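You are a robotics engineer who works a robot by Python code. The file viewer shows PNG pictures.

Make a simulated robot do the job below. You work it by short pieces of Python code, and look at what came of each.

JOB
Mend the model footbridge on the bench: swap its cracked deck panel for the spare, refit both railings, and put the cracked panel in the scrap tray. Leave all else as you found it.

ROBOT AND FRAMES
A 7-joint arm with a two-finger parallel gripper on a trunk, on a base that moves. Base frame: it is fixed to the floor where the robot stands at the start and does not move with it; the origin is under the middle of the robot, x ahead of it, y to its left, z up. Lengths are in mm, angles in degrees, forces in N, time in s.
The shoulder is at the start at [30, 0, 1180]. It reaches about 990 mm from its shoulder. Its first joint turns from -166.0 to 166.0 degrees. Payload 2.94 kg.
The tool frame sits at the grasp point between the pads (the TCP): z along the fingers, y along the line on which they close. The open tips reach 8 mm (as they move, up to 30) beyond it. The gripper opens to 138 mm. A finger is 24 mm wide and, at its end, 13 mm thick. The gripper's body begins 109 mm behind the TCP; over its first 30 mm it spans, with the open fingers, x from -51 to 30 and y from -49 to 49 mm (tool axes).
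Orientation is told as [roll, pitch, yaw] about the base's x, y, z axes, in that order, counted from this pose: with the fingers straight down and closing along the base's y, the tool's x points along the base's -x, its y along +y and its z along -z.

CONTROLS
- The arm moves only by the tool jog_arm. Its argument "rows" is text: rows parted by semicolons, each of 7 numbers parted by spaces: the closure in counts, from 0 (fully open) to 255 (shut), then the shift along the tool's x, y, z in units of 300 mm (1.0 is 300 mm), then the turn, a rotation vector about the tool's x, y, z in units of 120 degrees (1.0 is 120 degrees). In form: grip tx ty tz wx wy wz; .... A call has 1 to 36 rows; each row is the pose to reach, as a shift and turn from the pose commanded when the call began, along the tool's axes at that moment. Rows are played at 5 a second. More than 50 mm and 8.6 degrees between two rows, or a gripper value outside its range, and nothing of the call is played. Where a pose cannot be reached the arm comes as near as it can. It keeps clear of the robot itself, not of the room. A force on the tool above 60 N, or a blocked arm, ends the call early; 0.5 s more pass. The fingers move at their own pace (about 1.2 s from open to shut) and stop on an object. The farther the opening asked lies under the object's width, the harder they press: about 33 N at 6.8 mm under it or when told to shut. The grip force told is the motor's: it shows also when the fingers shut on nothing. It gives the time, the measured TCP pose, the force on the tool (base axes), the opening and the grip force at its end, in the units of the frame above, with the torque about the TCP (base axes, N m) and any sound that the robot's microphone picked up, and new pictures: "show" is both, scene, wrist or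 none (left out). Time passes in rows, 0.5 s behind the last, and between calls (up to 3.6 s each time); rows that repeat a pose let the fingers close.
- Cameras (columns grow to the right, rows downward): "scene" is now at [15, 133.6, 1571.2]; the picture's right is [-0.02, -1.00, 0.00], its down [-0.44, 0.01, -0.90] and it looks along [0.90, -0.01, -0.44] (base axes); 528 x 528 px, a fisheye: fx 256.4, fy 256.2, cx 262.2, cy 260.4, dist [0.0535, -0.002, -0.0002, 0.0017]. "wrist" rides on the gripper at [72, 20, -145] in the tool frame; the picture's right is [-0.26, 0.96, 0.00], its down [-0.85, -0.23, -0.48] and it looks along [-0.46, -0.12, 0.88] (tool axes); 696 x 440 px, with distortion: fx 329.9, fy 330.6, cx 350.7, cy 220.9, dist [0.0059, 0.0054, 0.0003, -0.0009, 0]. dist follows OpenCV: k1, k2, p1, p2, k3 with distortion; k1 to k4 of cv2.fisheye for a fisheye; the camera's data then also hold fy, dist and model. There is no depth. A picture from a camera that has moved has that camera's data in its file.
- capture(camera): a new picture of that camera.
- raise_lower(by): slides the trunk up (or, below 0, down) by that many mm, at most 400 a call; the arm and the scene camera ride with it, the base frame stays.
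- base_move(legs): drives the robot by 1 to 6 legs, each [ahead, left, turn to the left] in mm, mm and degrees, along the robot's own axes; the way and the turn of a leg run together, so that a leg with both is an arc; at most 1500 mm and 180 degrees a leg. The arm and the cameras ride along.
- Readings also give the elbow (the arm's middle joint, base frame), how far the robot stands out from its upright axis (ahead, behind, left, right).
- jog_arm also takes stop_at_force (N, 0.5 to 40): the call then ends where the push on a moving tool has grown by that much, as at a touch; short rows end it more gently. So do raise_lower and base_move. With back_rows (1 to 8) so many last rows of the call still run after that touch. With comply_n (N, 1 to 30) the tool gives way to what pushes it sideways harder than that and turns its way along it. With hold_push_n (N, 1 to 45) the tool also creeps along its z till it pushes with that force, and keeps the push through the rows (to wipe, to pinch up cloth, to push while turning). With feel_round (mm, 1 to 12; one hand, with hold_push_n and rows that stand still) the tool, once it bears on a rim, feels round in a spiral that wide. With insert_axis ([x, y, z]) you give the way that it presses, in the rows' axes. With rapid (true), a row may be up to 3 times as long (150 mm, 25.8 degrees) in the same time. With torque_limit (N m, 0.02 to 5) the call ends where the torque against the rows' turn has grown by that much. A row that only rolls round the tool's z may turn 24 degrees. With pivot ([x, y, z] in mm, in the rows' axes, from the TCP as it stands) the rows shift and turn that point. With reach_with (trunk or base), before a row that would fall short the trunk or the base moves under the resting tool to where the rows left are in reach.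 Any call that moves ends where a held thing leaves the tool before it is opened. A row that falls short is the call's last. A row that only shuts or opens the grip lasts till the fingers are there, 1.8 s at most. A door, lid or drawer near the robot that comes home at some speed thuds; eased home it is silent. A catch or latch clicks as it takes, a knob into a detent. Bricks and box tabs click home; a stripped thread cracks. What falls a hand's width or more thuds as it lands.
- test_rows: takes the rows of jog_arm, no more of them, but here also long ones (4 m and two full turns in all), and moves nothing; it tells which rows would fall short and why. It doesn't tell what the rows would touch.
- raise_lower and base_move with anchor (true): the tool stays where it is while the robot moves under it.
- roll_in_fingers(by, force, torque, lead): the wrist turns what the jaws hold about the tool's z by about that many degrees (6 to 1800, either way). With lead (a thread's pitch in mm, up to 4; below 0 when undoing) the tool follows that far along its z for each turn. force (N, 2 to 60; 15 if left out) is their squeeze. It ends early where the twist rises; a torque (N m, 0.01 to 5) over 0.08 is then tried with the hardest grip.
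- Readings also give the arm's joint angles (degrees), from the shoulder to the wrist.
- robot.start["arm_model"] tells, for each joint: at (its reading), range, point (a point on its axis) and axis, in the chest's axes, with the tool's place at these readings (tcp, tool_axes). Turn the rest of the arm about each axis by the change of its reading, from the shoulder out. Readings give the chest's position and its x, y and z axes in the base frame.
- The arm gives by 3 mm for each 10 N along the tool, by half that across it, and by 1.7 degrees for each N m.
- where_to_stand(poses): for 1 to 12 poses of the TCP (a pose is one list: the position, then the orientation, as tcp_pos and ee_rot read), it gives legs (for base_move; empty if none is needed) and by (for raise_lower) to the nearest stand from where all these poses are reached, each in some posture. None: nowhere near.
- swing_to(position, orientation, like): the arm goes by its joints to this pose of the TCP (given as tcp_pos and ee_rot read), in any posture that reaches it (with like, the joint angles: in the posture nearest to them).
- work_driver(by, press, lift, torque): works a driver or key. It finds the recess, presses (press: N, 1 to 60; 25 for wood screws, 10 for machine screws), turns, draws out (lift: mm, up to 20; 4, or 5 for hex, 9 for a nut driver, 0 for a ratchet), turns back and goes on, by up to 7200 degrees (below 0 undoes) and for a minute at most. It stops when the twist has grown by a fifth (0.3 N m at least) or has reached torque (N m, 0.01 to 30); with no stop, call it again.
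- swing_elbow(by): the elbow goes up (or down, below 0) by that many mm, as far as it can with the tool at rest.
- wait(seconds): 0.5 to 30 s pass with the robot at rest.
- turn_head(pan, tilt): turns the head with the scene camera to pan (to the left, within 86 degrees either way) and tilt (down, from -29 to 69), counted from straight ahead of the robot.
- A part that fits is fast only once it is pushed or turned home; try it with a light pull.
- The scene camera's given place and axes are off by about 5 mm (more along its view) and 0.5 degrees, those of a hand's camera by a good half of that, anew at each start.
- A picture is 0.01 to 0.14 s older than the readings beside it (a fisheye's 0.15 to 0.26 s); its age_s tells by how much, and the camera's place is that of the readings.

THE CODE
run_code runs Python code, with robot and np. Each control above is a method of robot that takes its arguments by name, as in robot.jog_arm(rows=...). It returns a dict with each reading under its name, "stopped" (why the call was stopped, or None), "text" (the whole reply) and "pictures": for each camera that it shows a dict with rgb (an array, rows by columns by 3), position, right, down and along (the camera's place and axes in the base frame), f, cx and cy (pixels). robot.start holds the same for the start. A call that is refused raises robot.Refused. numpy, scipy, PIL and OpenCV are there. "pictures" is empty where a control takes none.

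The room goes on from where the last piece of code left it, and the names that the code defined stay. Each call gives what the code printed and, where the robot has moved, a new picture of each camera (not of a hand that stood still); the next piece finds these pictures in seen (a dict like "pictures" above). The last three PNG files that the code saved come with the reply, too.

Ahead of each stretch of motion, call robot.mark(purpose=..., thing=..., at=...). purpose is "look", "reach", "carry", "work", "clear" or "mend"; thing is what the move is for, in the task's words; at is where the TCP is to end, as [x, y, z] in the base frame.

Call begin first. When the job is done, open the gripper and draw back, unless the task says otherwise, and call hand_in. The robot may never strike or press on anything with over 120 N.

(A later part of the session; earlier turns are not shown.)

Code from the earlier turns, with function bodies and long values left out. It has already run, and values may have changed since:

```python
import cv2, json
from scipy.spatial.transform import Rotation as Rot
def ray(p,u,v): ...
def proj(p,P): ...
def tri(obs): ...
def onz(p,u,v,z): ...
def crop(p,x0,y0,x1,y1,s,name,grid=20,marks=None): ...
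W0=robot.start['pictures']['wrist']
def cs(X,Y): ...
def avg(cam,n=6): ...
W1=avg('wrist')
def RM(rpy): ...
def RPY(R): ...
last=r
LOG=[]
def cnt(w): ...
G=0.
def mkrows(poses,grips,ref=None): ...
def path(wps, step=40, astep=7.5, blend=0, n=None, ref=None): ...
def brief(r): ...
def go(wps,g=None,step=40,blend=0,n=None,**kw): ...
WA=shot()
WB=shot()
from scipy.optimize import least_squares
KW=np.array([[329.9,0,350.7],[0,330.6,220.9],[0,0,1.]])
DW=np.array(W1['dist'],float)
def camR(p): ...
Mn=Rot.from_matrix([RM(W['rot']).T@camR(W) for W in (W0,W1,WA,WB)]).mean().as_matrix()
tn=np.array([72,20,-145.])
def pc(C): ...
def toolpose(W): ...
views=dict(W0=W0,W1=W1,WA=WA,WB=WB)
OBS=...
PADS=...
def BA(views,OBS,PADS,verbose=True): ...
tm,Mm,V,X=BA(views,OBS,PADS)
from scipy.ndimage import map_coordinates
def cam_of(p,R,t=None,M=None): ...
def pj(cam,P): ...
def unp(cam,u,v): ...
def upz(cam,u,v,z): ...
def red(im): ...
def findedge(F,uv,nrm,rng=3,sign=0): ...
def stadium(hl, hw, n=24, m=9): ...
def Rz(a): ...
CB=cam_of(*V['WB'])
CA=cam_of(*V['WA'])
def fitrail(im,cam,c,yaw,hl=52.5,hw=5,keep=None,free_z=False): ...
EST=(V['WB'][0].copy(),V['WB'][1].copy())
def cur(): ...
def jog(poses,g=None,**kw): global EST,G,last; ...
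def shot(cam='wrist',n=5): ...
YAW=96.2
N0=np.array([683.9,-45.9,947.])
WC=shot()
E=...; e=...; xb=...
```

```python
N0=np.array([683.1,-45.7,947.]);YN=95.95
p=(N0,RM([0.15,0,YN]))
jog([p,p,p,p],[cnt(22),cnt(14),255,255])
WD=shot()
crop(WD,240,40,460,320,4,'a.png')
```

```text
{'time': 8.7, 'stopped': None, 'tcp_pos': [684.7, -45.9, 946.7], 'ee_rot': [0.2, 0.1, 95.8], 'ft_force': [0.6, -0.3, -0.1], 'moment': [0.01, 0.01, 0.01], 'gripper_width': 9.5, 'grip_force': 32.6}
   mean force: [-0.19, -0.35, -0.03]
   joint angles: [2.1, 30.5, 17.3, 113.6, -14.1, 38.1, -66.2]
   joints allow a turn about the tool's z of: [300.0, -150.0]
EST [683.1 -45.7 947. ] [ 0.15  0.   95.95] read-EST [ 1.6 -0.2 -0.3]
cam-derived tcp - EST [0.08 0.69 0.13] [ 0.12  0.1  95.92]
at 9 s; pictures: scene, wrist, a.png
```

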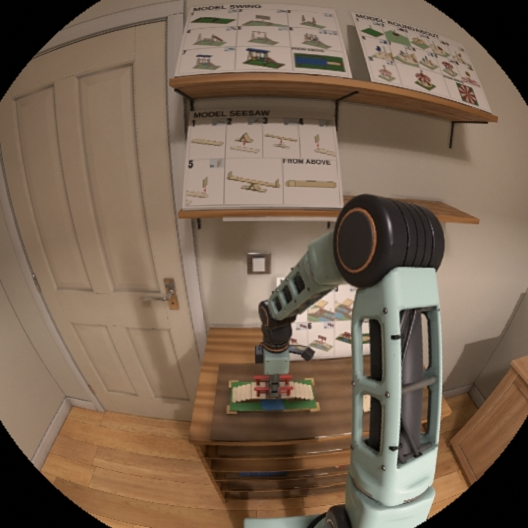

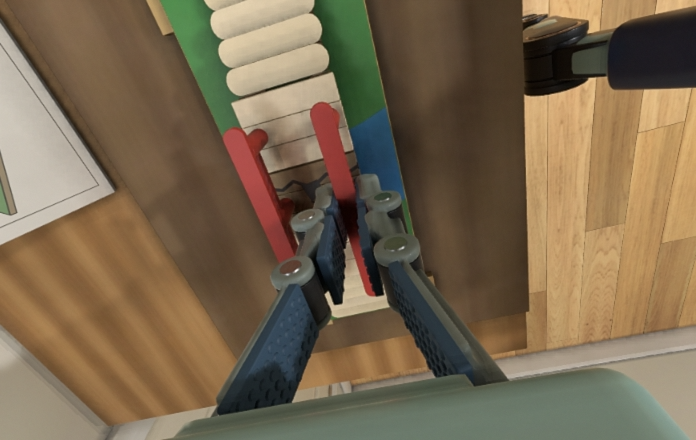

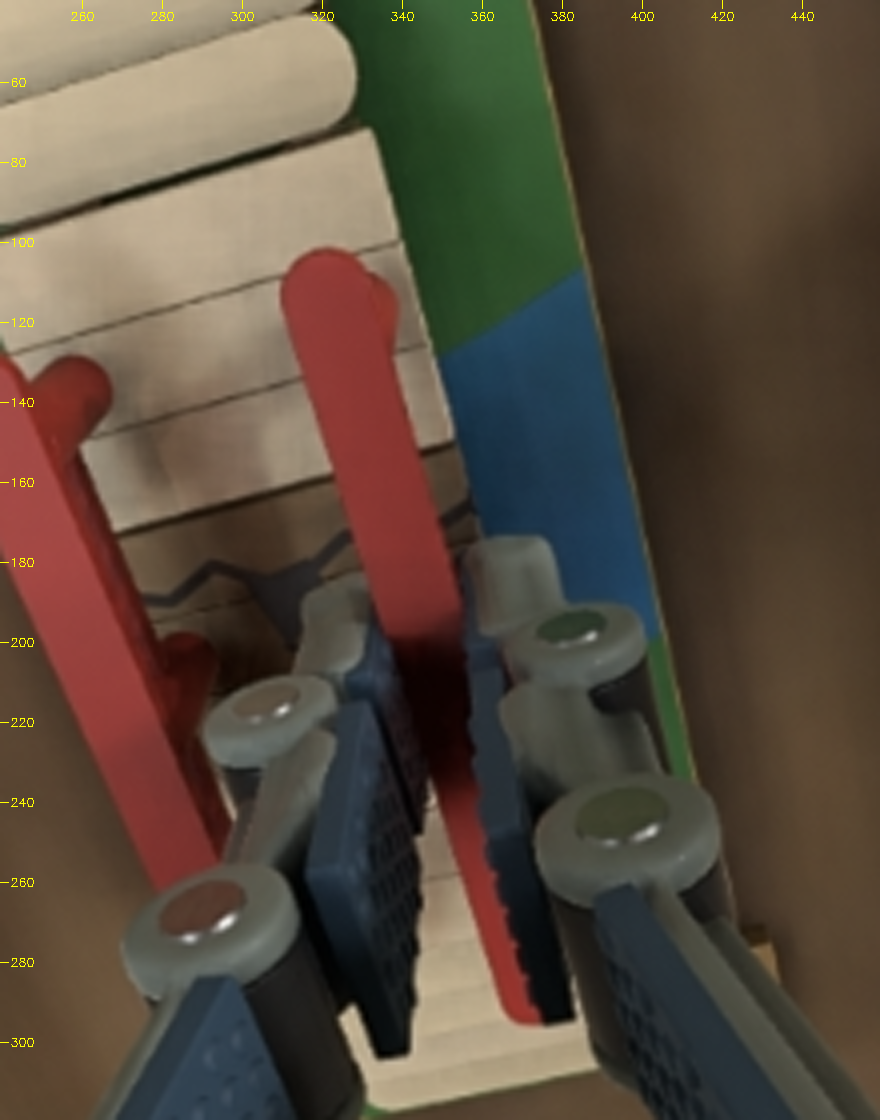

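```python
robot.mark(purpose='work',thing='near railing',at=[N0[0],N0[1],N0[2]+28])
RN=RM([0.15,0,YN])
jog([(N0+[0,0,d],RN) for d in (1.5,3.5,6,8)],255,stop_at_force=25)
WE=shot()
crop(WE,200,0,460,340,3,'a.png')
```

```text
{'time': 9.8, 'stopped': None, 'tcp_pos': [683.0, -45.3, 953.5], 'ee_rot': [0.2, 0.0, 95.9], 'ft_force': [-1.0, -0.2, 0.1], 'moment': [0.04, 0.0, 0.0], 'gripper_width': 9.5, 'grip_force': 33.1}
   joint angles: [2.4, 29.5, 17.6, 113.5, -13.7, 39.1, -66.5]
   joints allow a turn about the tool's z of: [300.0, -140.0]
EST [683.1 -45.7 955. ] [ 0.15  0.   95.95] read-EST [-0.1  0.4 -1.5]
cam-derived tcp - EST [ 0.05  0.07 -1.12] [ 0.06  0.08 95.99]
at 10 s; pictures: scene, wrist, a.png
```

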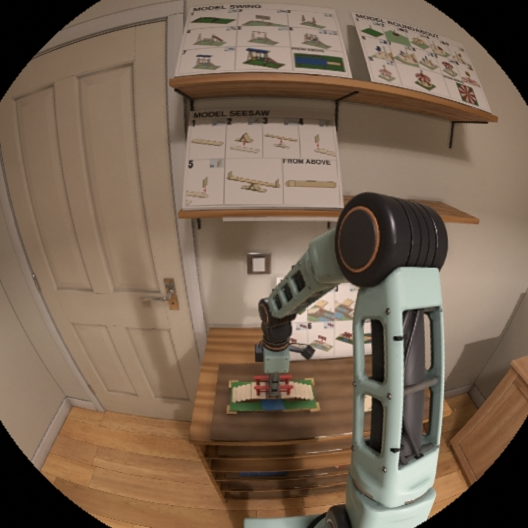

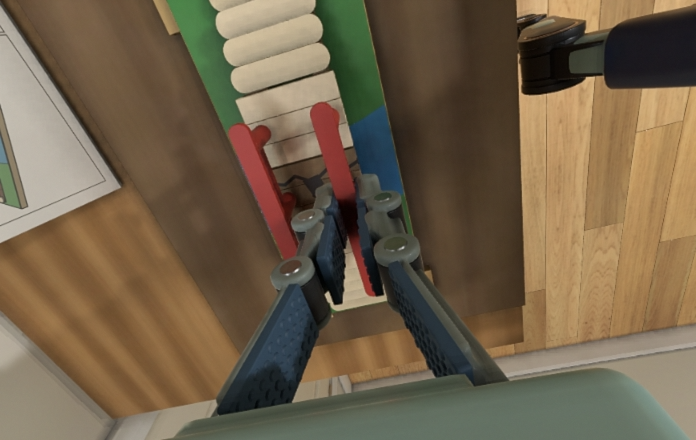

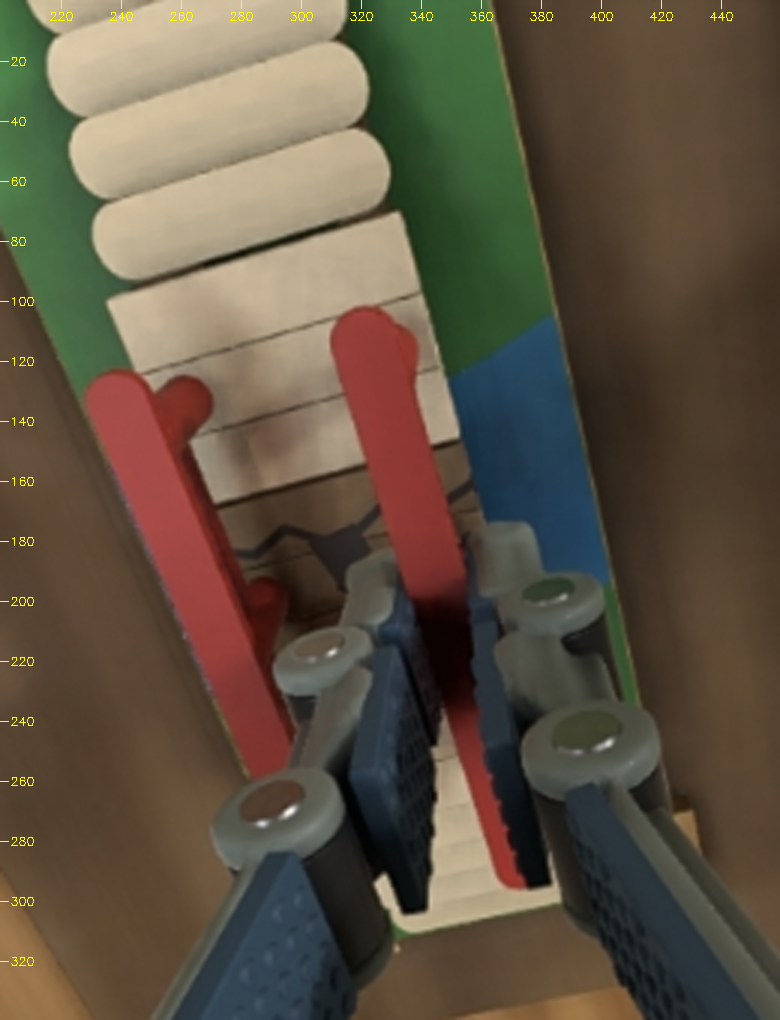

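```python
jog([(N0+[0,0,d],RN) for d in (13,20,27,32,34)],255)
WF=shot()
crop(WF,220,20,440,320,4,'a.png')
```

```text
{'time': 11.0, 'stopped': None, 'tcp_pos': [683.8, -47.2, 979.9], 'ee_rot': [0.1, -0.1, 95.7], 'ft_force': [0.7, 0.7, -0.2], 'moment': [0.01, 0.02, 0.0], 'gripper_width': 9.5, 'grip_force': 32.5}
   joint angles: [3.5, 26.7, 18.7, 112.7, -12.3, 42.7, -67.8]
   joints allow a turn about the tool's z of: [300.0, -140.0]
EST [683.1 -45.7 981. ] [ 0.15  0.   95.95] read-EST [ 0.7 -1.5 -1.1]
cam-derived tcp - EST [-0.07 -1.08  0.09] [ 0.13  0.05 95.93]
at 11 s; pictures: scene, wrist, a.png
```

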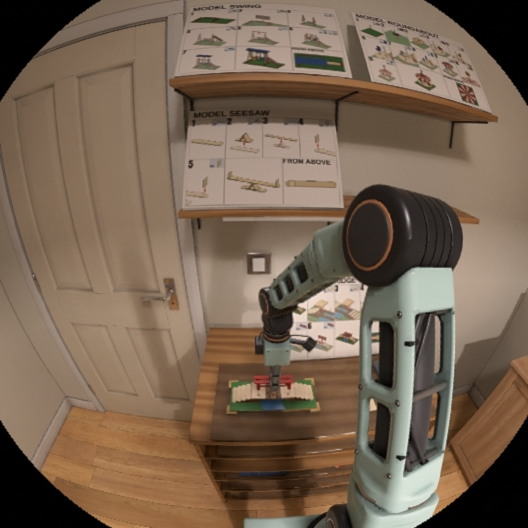

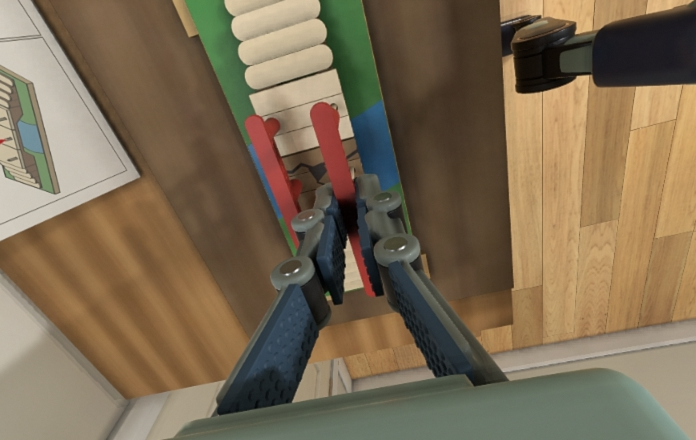

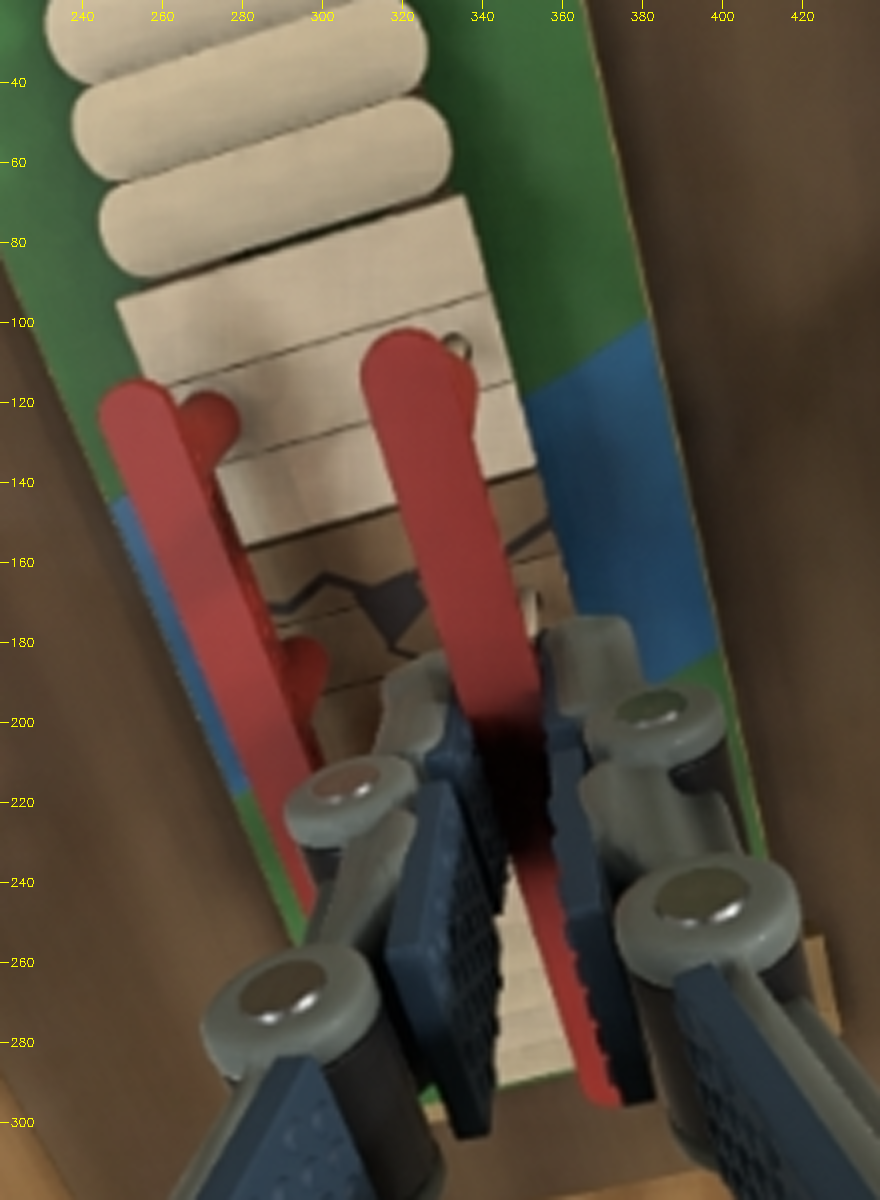

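```python
def tri2(obs):
    A=np.zeros((3,3));b=np.zeros(3);R=[]
    for cam,u,v in obs:
        o,d=unp(cam,u,v);M=np.eye(3)-np.outer(d,d);A+=M;b+=M@o;R.append((o,M))
    X=np.linalg.solve(A,b);return X,[round(float(np.linalg.norm(M@(X-o))),2) for o,M in R]
C1=cam_of(*V['W1']);CF=cam_of(*WF['est'])
print('batten foot',tri2([(CA,155.7,53),(C1,411.5,182.5)]),'top',tri2([(CA,151.6,53),(C1,411.5,183)]))
for z in (858,861,864):
    print(z,'mat',upz(CB,510,273,z),upz(CB,501,50,z),upz(CA,477,349,z),upz(CA,432,22,z),'sheet',upz(CA,329,307.5,z),upz(CB,148,162,z),upz(CF,141,178,z))
crop(WA,280,85,350,145,12,'a.png',grid=10)
crop(WA,380,0,696,200,3.5,'b.png',grid=20)
print(pj(CA,[[610,-53,861],[605,0,861],[615,-110,861]]))
```

```text
batten foot (array([ 688.51, -307.68,  862.91]), [0.8, 0.8]) top (array([ 688.24, -308.41,  866.96]), [0.0, 0.0])
858 mat [542.34 118.56 858.  ] [563.63 -94.24 858.  ] [827.77 150.05 858.  ] [ 556.65 -124.84  858.  ] sheet [861.68 -54.91 858.  ] [863.3  -52.94 858.  ] [862.78 -50.63 858.  ]
861 mat [543.78 116.06 861.  ] [564.84 -94.46 861.  ] [825.59 146.89 861.  ] [ 557.12 -125.33  861.  ] sheet [859.17 -56.07 861.  ] [861.31 -53.59 861.  ] [860.65 -51.42 861.  ]
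864 mat [545.22 113.57 864.  ] [566.05 -94.67 864.  ] [823.41 143.73 864.  ] [ 557.58 -125.81  864.  ] sheet [856.66 -57.24 864.  ] [859.31 -54.25 864.  ] [858.51 -52.22 864.  ]
[[461.31 127.39]
 [508.97 151.22]
 [406.5   99.4 ]]
at 11 s; pictures: a.png, b.png
```

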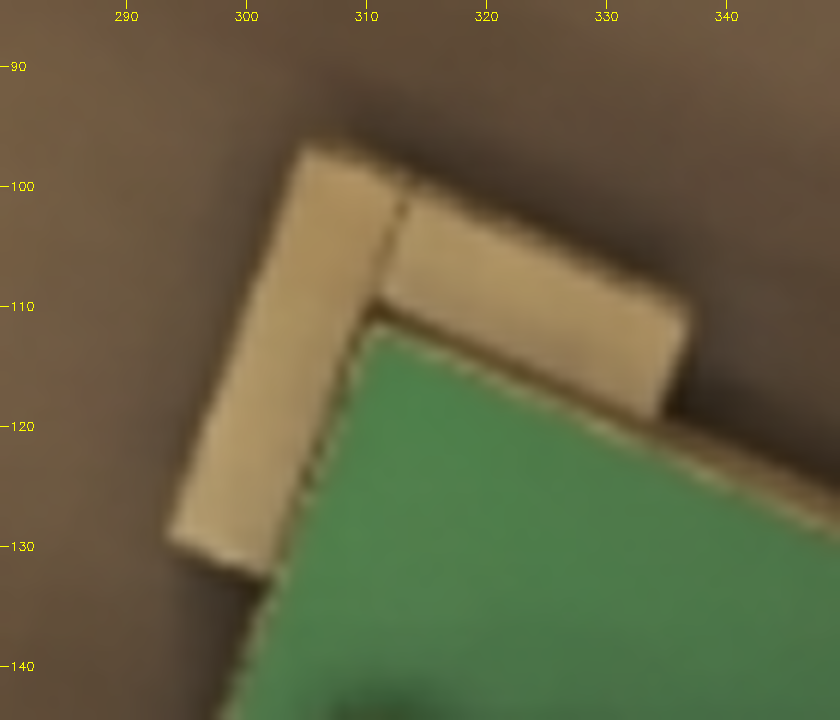

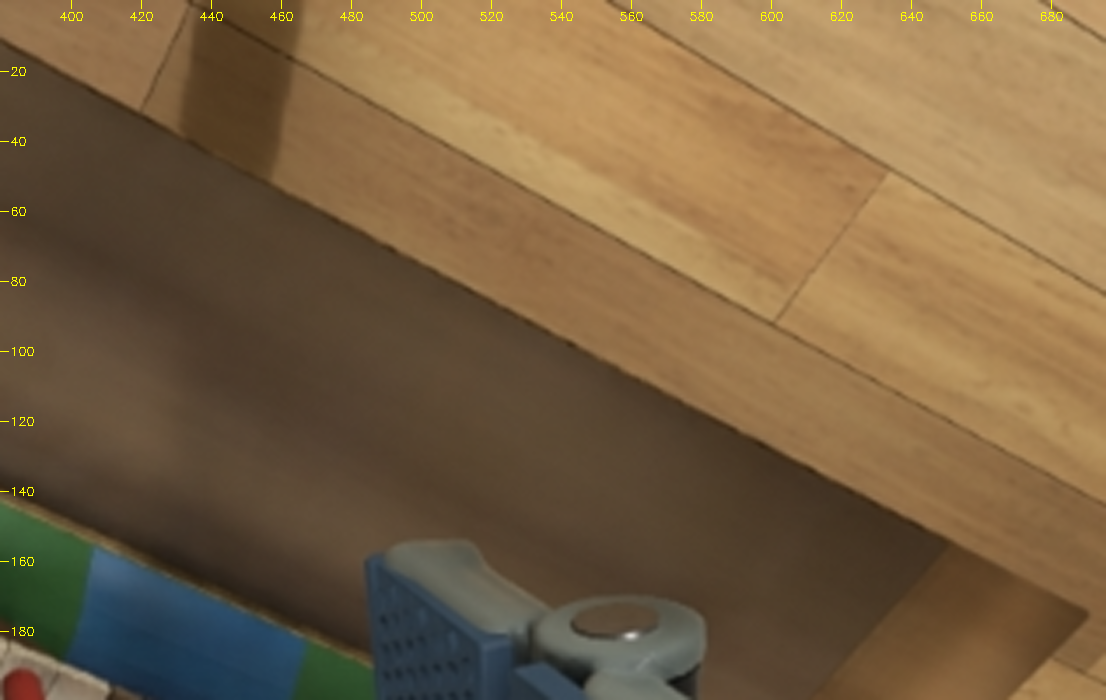

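```python
A_=Rz(6.2)@[1,0,0];L_=Rz(6.2)@[0,1,0]
PN=N0-68*A_;PN[2]=909
robot.mark(purpose='carry',thing='near railing',at=list(PN))
rp=[0.1,0,YN]
go([(np.r_[PN[:2],984],rp),(np.r_[PN[:2],914],rp)],step=28,blend=22)
jog([(np.r_[PN[:2],z],RM(rp)) for z in np.arange(913,904,-.8)],stop_at_force=2.0)
WG=shot()
crop(WG,220,20,440,320,4,'a.png')
```

```text
{'time': 12.6, 'stopped': None, 'tcp_pos': [616.3, -52.6, 912.9], 'ee_rot': [0.2, 0.0, 95.8], 'ft_force': [-0.5, 0.0, -0.9], 'moment': [-0.01, -0.04, 0.03], 'gripper_width': 9.5, 'grip_force': 32.6}
   joint angles: [-0.2, 27.9, 16.0, 127.1, -16.5, 27.1, -61.2]
   joints allow a turn about the tool's z of: [310.0, -150.0]
EST [615.5  -53.04 914.  ] [ 0.1  -0.   95.95] read-EST [ 0.8   0.44 -1.1 ]
{'time': 15.3, 'stopped': None, 'tcp_pos': [616.1, -54.3, 904.2], 'ee_rot': [0.2, 0.0, 95.8], 'ft_force': [-0.2, -0.3, 2.3], 'moment': [0.04, 0.04, 0.05], 'gripper_width': 9.5, 'grip_force': 32.8}
   joint angles: [-0.7, 29.3, 15.2, 127.0, -17.2, 25.7, -60.7]
   joints allow a turn about the tool's z of: [310.0, -150.0]
EST [615.5  -53.04 904.2 ] [ 0.1  -0.   95.95] read-EST [ 0.6  -1.26 -0.  ]
cam-derived tcp - EST [-0.19 -0.52 -0.5 ] [ 0.15  0.04 95.91]
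at 15 s; pictures: scene, wrist, a.png
```

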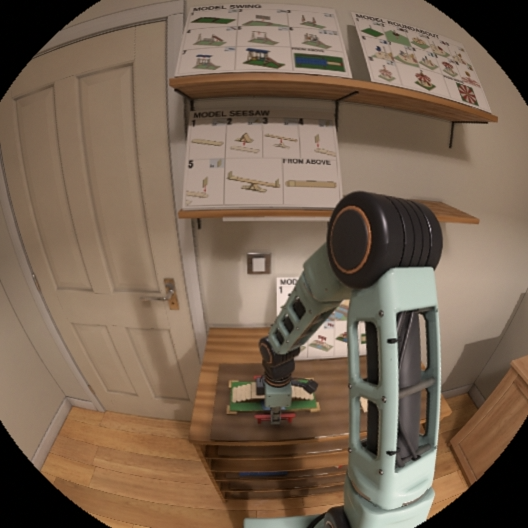

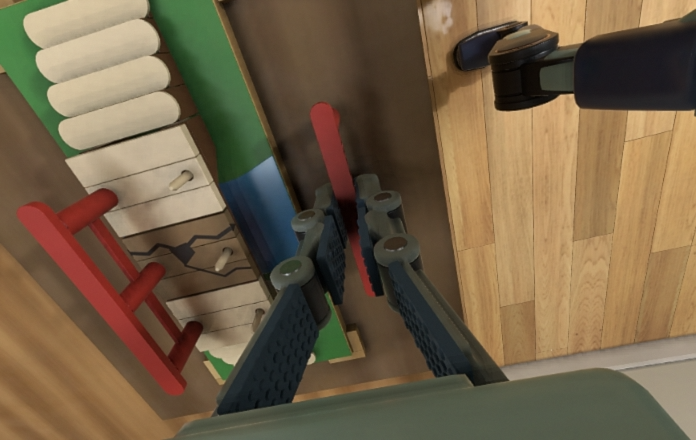

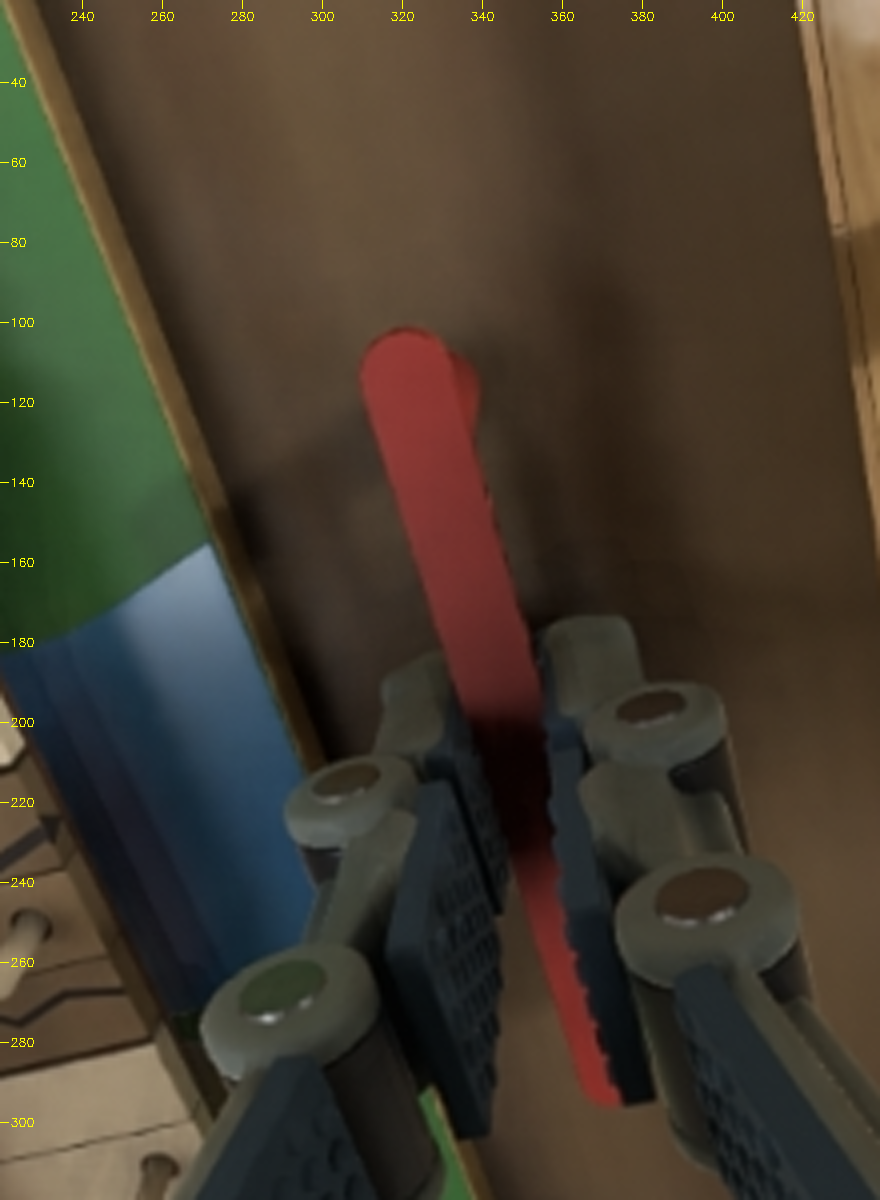

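```python
q=robot.capture(camera='wrist');print(q['text'])
crop(WG,10,110,290,400,3.6,'a.png')
crop(WG,155,155,215,205,14,'b.png',grid=10)
crop(WG,200,235,275,340,9,'c.png',grid=10)
```

```text
taken
at 15 s; pictures: a.png, b.png, c.png
```

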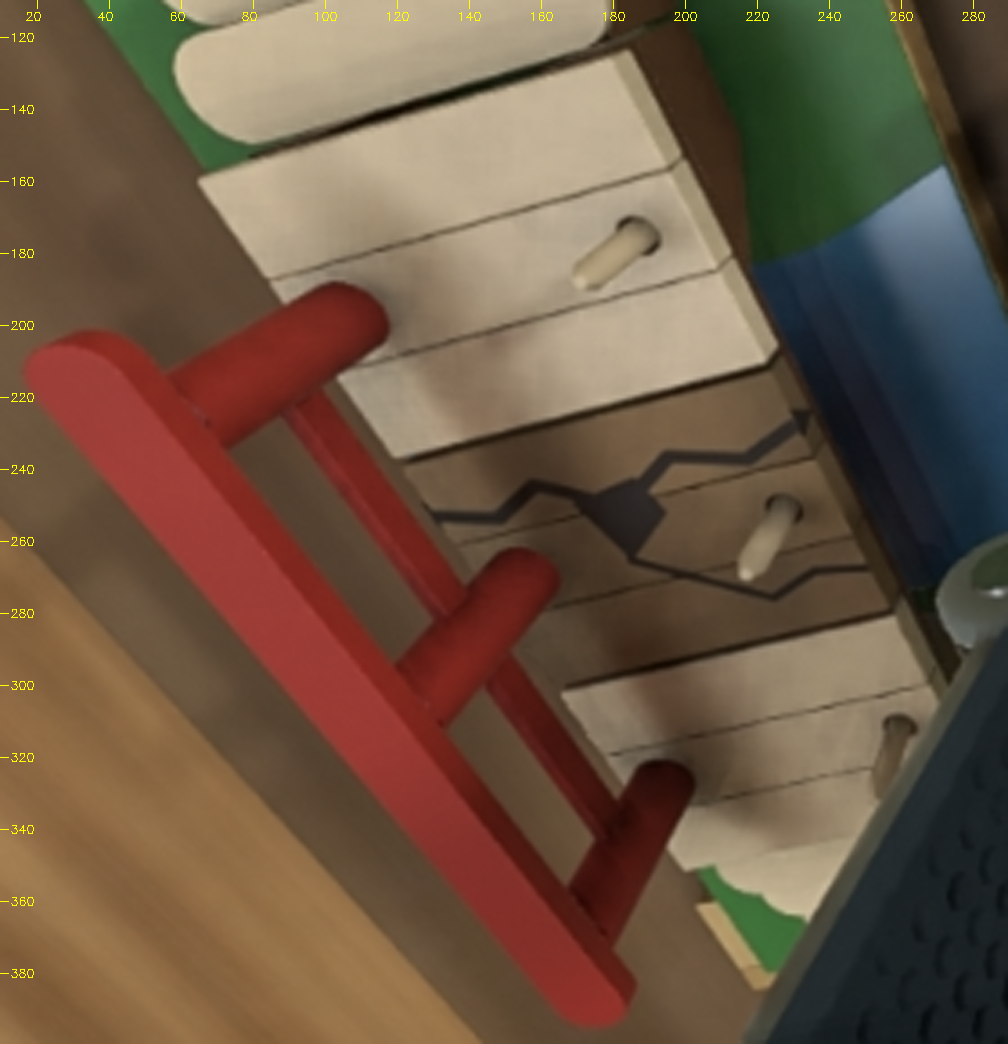

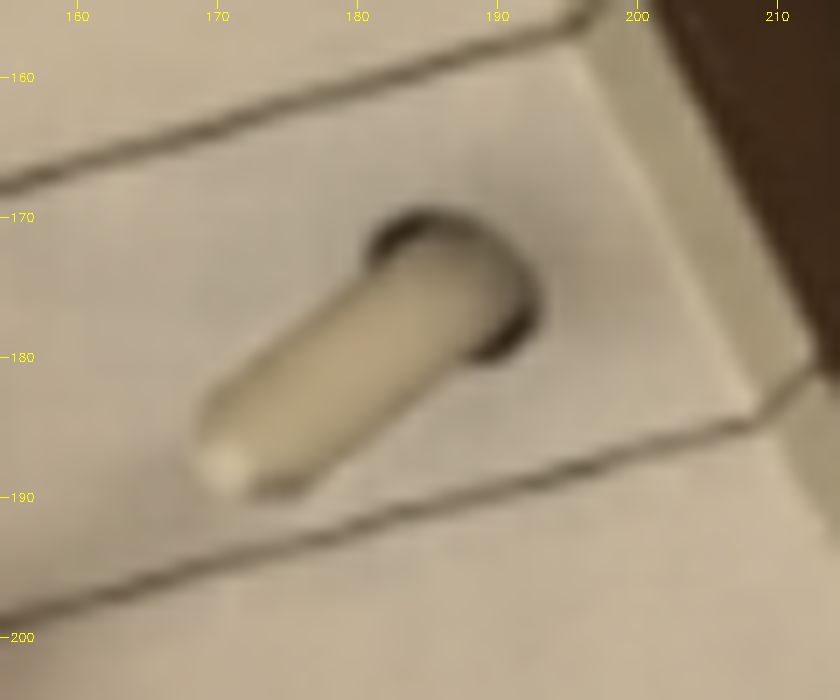

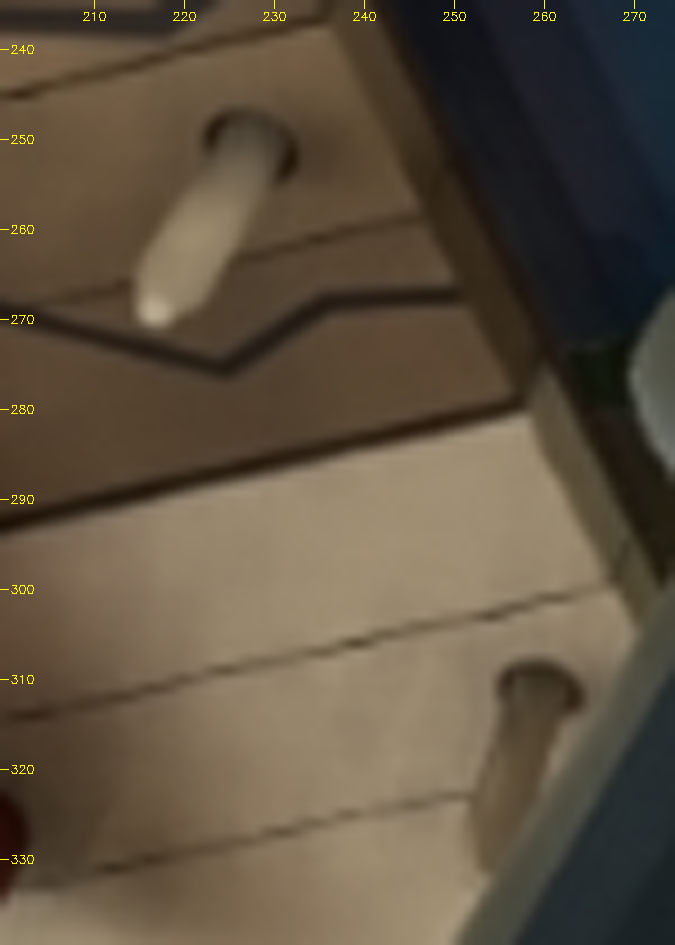

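```python
q=robot.wait(seconds=0.5);brief(q)
CG=cam_of(*WG['est'])
print(tri2([(CG,182,124.5),(CB,340.3,52.8),(CA,366.3,177.7)]))
print(tri2([(CG,64.5,160),(CB,255.7,78),(CA,340.7,232)]))
print(tri2([(CG,272,155.5),(CB,383.5,85.5),(CA,405.3,156.3)]))
for uv in [(186.8,175),(227.4,251.3),(259.6,311.5)]: print(upz(CG,*uv,900.5))
b=upz(CG,186.8,175,900.5)
for h in (12,14,16,18): print(h,pj(CG,b+[0,0,h]),pj(CG,upz(CG,227.4,251.3,900.5)+[0,0,h]))
b=upz(CG,208.7,184.5,900.5)
for h in (4,5,6): print(h,pj(CG,b-[0,0,h]))
```

```text
{'time': 15.8, 'stopped': None, 'tcp_pos': [616.2, -54.1, 904.2], 'ee_rot': [0.3, 0.0, 95.9], 'ft_force': [-0.2, 0.0, 0.2], 'moment': [0.04, 0.01, 0.0], 'gripper_width': 9.5, 'grip_force': 32.8}
   mean force: [0.01, -0.1, 0.77]
   joint angles: [-0.7, 29.3, 15.2, 127.0, -17.2, 25.7, -60.7]
(array([ 682.98, -110.96,  898.19]), [1.32, 0.61, 0.91])
(array([ 740.19, -104.6 ,  900.68]), [1.52, 0.84, 0.72])
(array([655.12, -84.29, 871.64]), [1.58, 0.53, 1.2])
[688.52 -87.44 900.5 ]
[683.79 -43.3  900.5 ]
[678.91   0.49 900.5 ]
12 [[174.94 184.41]] [[219.59 264.46]]
14 [[172.79 186.11]] [[218.19 266.82]]
16 [[170.59 187.86]] [[216.75 269.23]]
18 [[168.33 189.65]] [[215.29 271.7 ]]
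4 [[211.77 181.48]]
5 [[212.51 180.74]]
6 [[213.25 180.01]]
at 16 s; pictures: scene, wrist
```

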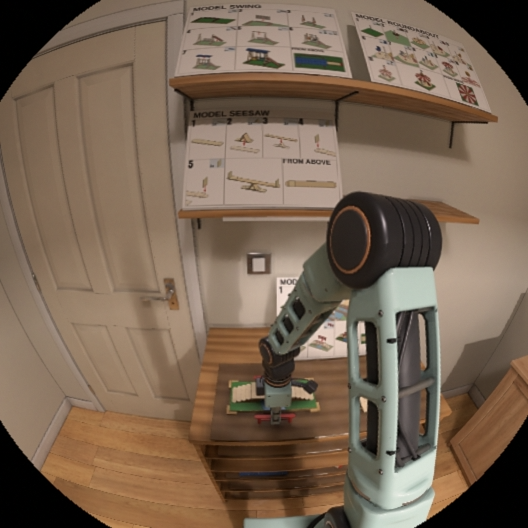

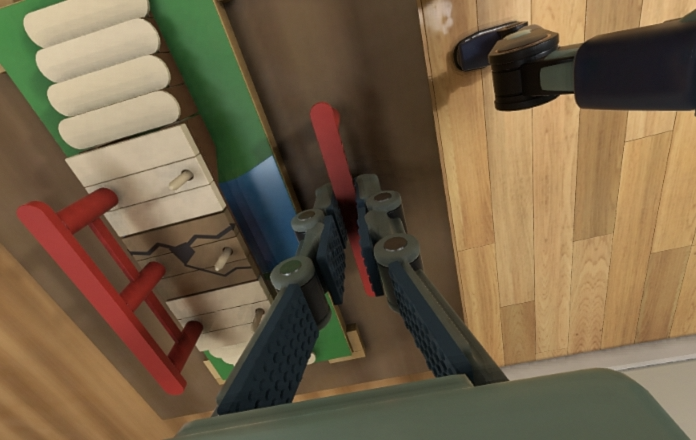

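```python
PN[2]=903.5
p=(PN.copy(),RM(rp));jog([p,p,p])
```

```text
{'time': 16.4, 'stopped': None, 'tcp_pos': [616.3, -54.0, 904.2], 'ee_rot': [0.3, 0.0, 95.9], 'ft_force': [-0.5, 0.4, 3.6], 'moment': [-0.16, -0.02, 0.01], 'gripper_width': 9.5, 'grip_force': 33.4}
   mean force: [0.48, 0.44, 3.13]
   joint angles: [-0.7, 29.4, 15.2, 127.0, -17.2, 25.7, -60.7]
   joints allow a turn about the tool's z of: [310.0, -150.0]
EST [615.5  -53.04 903.5 ] [ 0.1  -0.   95.95] read-EST [ 0.8  -0.96  0.7 ]
at 16 s; pictures: scene, wrist
```

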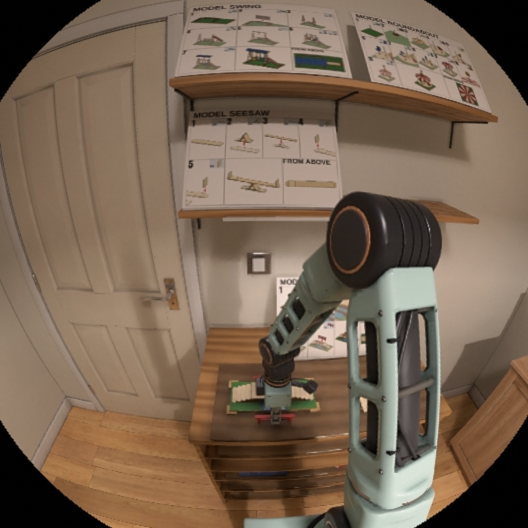

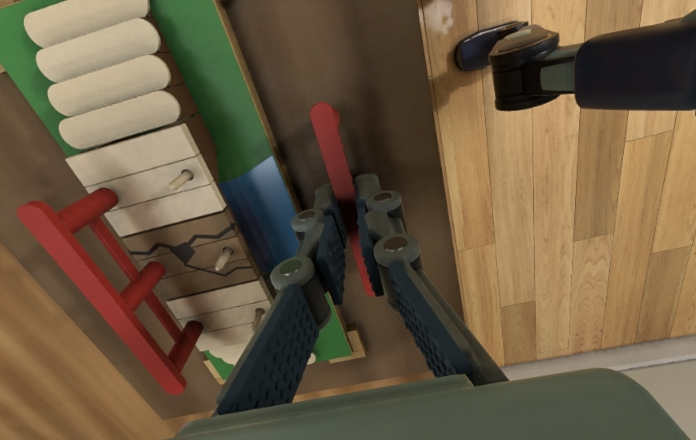

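```python
robot.mark(purpose='clear',thing='near railing',at=[PN[0],PN[1],940])
p=(PN+[0,0,.5],RM(rp))
jog([p,p,p]+[(PN+[0,0,d],RM(rp)) for d in (6,20,38)],[cnt(12),cnt(20)]+[cnt(28)]*4)
WH=shot()
crop(WH,220,20,440,320,4,'a.png')
xb,e,E=fitrail(WH['rgb'],cam_of(*EST),[PN[0],PN[1],894.5],6.2,51.8,5.2,keep=lambda L:((L[:,0]>0))|(np.abs(L[:,1])>50));print(xb,e)
for W,c in ((WA,CA),(WB,CB),(WG,CG)):
    xb,e,E=fitrail(W['rgb'],c,[726,-41.3,937],6.2,51.8,5.2,keep=lambda L:((L[:,0]>0)&((W is not WB)|(L[:,1]<10)))|((np.abs(L[:,1])>52)&((W is not WB)|(L[:,1]<10))));print(xb,e)
```

```text
{'time': 18.3, 'stopped': None, 'tcp_pos': [616.7, -53.4, 939.7], 'ee_rot': [0.2, 0.0, 95.9], 'ft_force': [0.2, 0.3, 0.0], 'moment': [0.01, 0.01, 0.01], 'gripper_width': 28.4, 'grip_force': 0.0}
   joint angles: [2.0, 24.1, 18.2, 126.9, -14.3, 31.1, -63.2]
   joints allow a turn about the tool's z of: [310.0, -150.0]
EST [615.5  -53.04 941.5 ] [ 0.1  -0.   95.95] read-EST [ 1.2  -0.36 -1.8 ]
cam-derived tcp - EST [ 0.23  0.44 -0.93] [-0.08  0.04 95.96]
[615.8  -51.37   5.96  52.13   5.29] 0.09249220144596138
[725.4  -41.22   6.09  51.52   5.47] 0.07960264506085732
[731.22 -89.69   5.64   2.93   4.88] 0.04138911318798438
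[725.36 -39.13   6.41  51.63   5.23] 0.03532866017484221
at 18 s; pictures: scene, wrist, a.png
```

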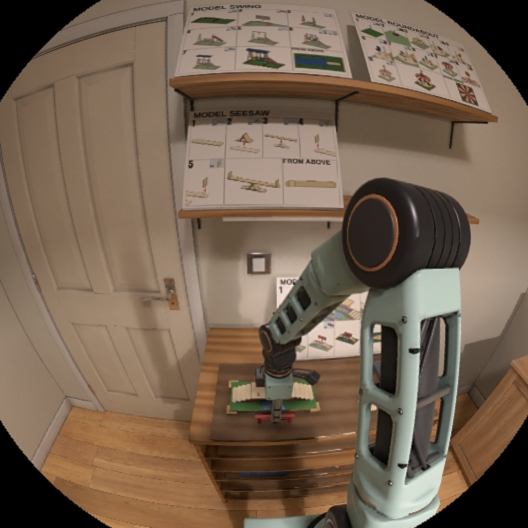

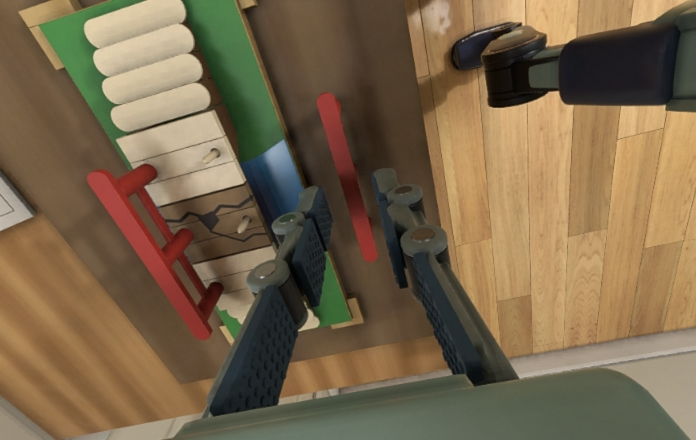

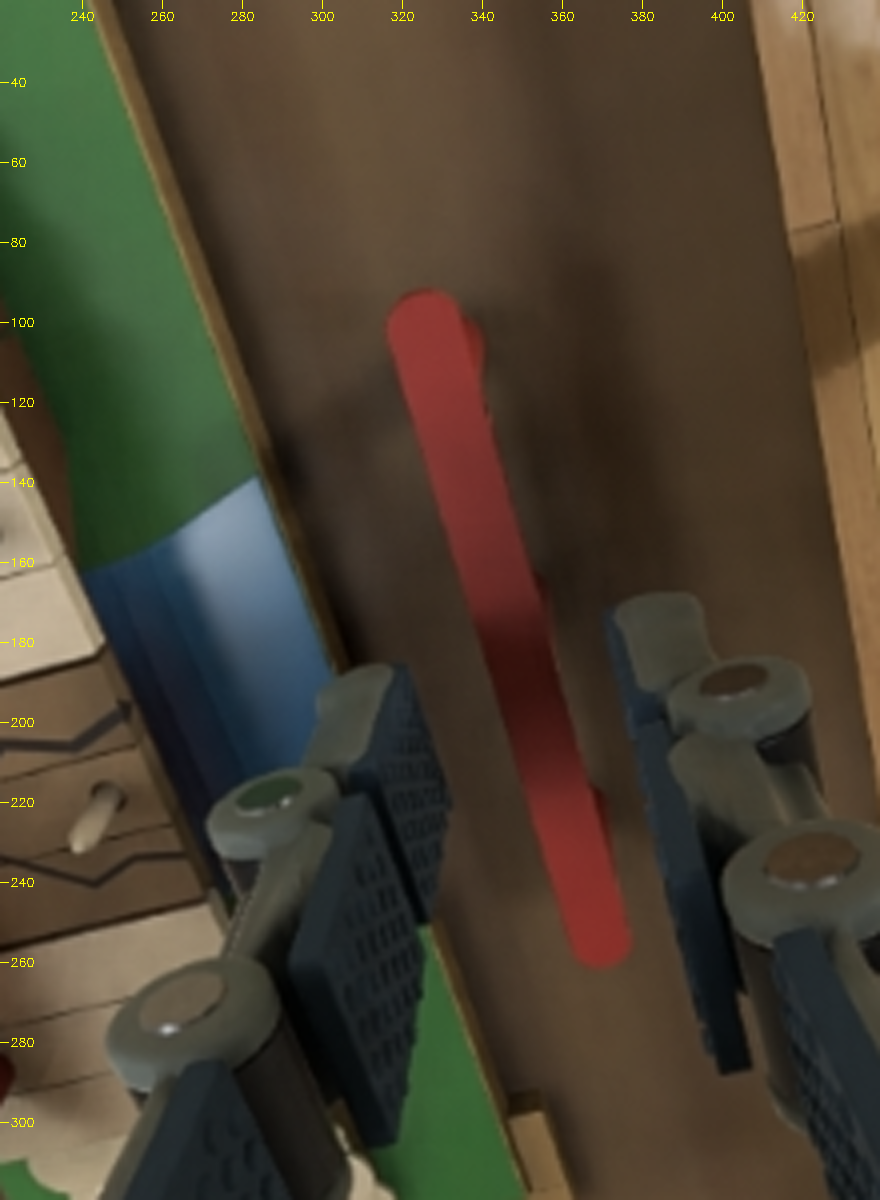

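```python
F0=N0+42*A_
robot.mark(purpose='reach',thing='far railing',at=list(F0))
go([(np.r_[(PN+25*A_)[:2],985],rp),(np.r_[F0[:2],992],rp),(np.r_[F0[:2],965],rp),(F0,rp)],step=26,blend=14)
WI=shot()
crop(WI,240,40,460,320,4,'a.png')
def railtool(W,z=10,keep=None):
    # rail top outline in a frame riding with the tool (x across = -tool y, y along = -tool x, z up)
    cam=cam_of(np.zeros(3),RM([0,0,90]))
    if keep is None: keep=lambda L:((L[:,0]>0)&(L[:,1]<-20))|(np.abs(L[:,1])>50)
    return fitrail(W['rgb'],cam,[0,0,-z],0,51.8,5.2,keep=keep)
print('near before closing',railtool(WC)[:2]);print('far before closing',railtool(WI)[:2])
k2=lambda L:((L[:,1]<-25)&((L[:,0]>0)|(L[:,1]<-53)))|((L[:,1]>35)&(L[:,0]>0))
for W in (WD,WE,WF,WG): print(railtool(W,keep=k2)[:2])
```

```text
{'time': 20.4, 'stopped': None, 'tcp_pos': [726.6, -42.3, 946.2], 'ee_rot': [0.3, 0.0, 95.9], 'ft_force': [-0.2, -0.6, 0.1], 'moment': [-0.02, -0.02, 0.01], 'gripper_width': 28.4, 'grip_force': 0.1}
   joint angles: [2.6, 35.2, 17.6, 104.8, -14.9, 42.5, -67.3]
   joints allow a turn about the tool's z of: [300.0, -140.0]
EST [724.85 -41.16 947.  ] [ 0.1  -0.   95.95] read-EST [ 1.75 -1.14 -0.8 ]
cam-derived tcp - EST [0.2  0.74 0.32] [ 0.11  0.03 95.95]
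near before closing (array([-0.84,  0.65, -0.32, 52.11,  5.39]), np.float64(0.12707301658803669))
far before closing (array([-0.18,  1.23,  0.1 , 51.68,  5.41]), np.float64(0.09516305715243713))
(array([ 0.09,  1.23,  0.02, 52.12,  5.49]), np.float64(0.08568757281640342))
(array([ 0.07,  1.25,  0.02, 52.09,  5.52]), np.float64(0.07946921683066875))
(array([-0.01,  1.32,  0.04, 52.04,  5.61]), np.float64(0.05275552428408466))
(array([ 0.02,  1.55,  0.08, 51.86,  5.52]), np.float64(0.06617342587550892))
at 20 s; pictures: scene, wrist, a.png
```

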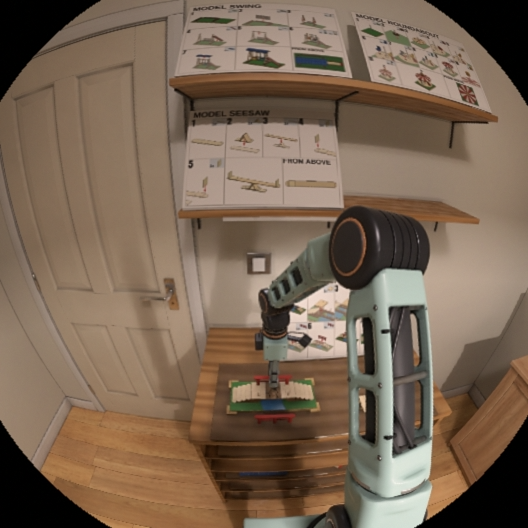

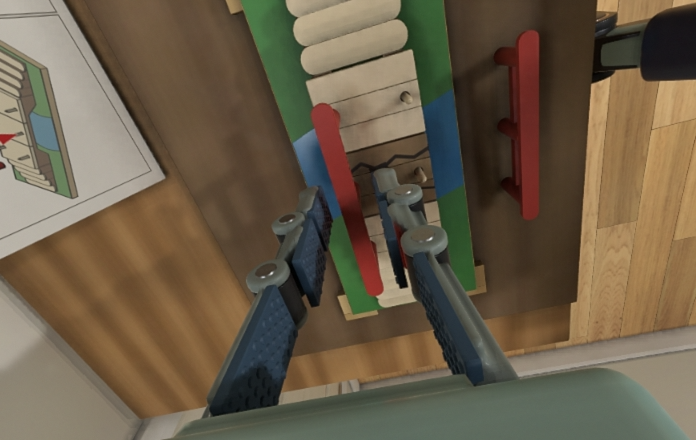

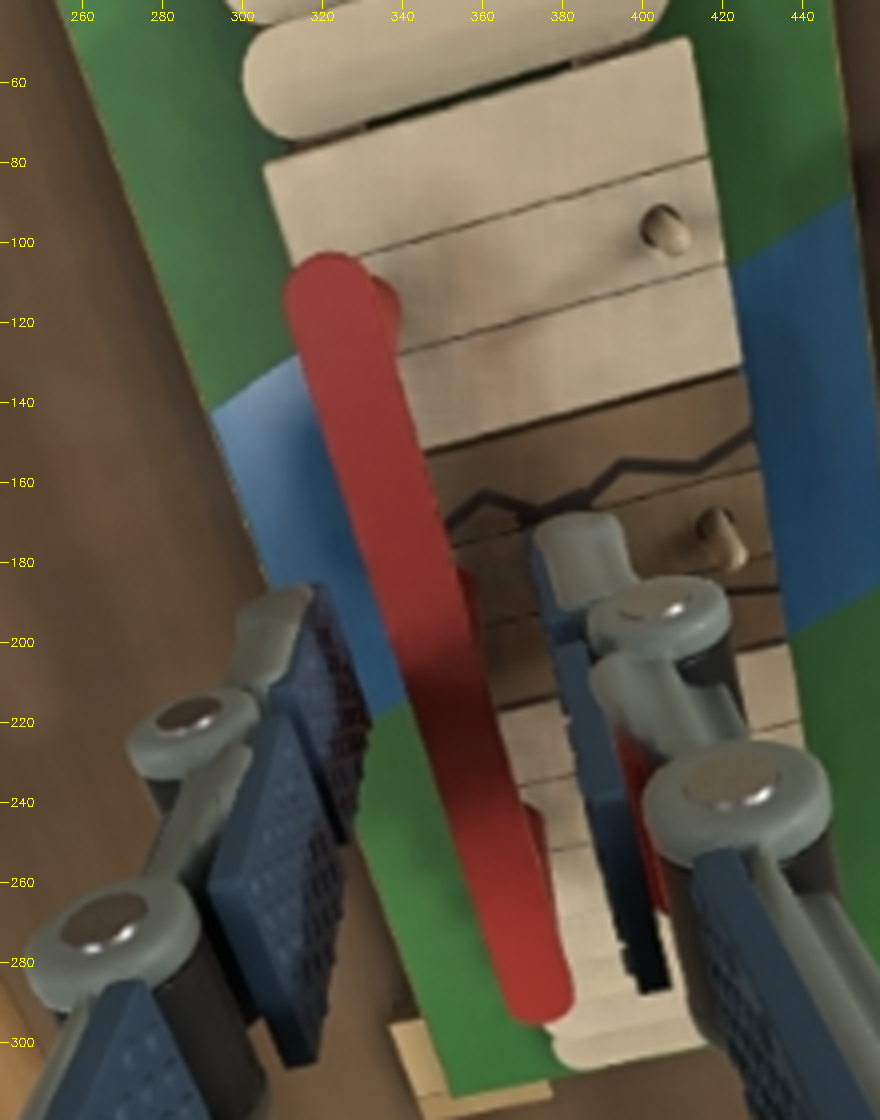

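```python
p=(F0,RM(rp))
jog([p,p,p],[cnt(16),255,255])
WJ=shot();print(railtool(WJ,keep=k2)[:2])
robot.mark(purpose='work',thing='far railing',at=list(F0+[0,0,34]))
jog([(F0+[0,0,d],RM(rp)) for d in (2,5,9,14,19,24,29,34)],255,stop_at_force=15)
WK=shot();print(railtool(WK,keep=k2)[:2])
crop(WK,240,20,460,320,4,'a.png')
```

```text
{'time': 21.8, 'stopped': None, 'tcp_pos': [726.6, -42.2, 946.0], 'ee_rot': [0.3, 0.0, 95.9], 'ft_force': [-0.6, 0.1, -0.1], 'moment': [-0.01, -0.02, -0.05], 'gripper_width': 9.8, 'grip_force': 33.3}
   mean force: [-0.08, 0.1, -0.07]
   joint angles: [2.6, 35.2, 17.6, 104.8, -15.0, 42.4, -67.2]
   joints allow a turn about the tool's z of: [300.0, -140.0]
EST [724.85 -41.16 947.  ] [ 0.1  -0.   95.95] read-EST [ 1.75 -1.04 -1.  ]
cam-derived tcp - EST [0.33 0.82 0.11] [ 0.1   0.04 95.96]
(array([-0.04,  1.47,  0.16, 51.84,  5.62]), np.float64(0.08491449170234763))
{'time': 23.8, 'stopped': None, 'tcp_pos': [725.6, -41.6, 979.1], 'ee_rot': [0.2, 0.0, 95.9], 'ft_force': [0.0, -0.2, 0.3], 'moment': [0.01, -0.02, 0.01], 'gripper_width': 9.8, 'grip_force': 32.9}
   joint angles: [3.5, 31.8, 18.8, 104.1, -13.5, 46.5, -68.3]
   joints allow a turn about the tool's z of: [300.0, -140.0]
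EST [724.85 -41.16 981.  ] [ 0.1  -0.   95.95] read-EST [ 0.75 -0.44 -1.9 ]
cam-derived tcp - EST [ 0.54  0.12 -0.65] [ 0.15  0.08 96.02]
(array([-0.16,  1.52,  0.15, 51.73,  5.72]), np.float64(0.08084678812834128))
at 24 s; pictures: scene, wrist, a.png
```

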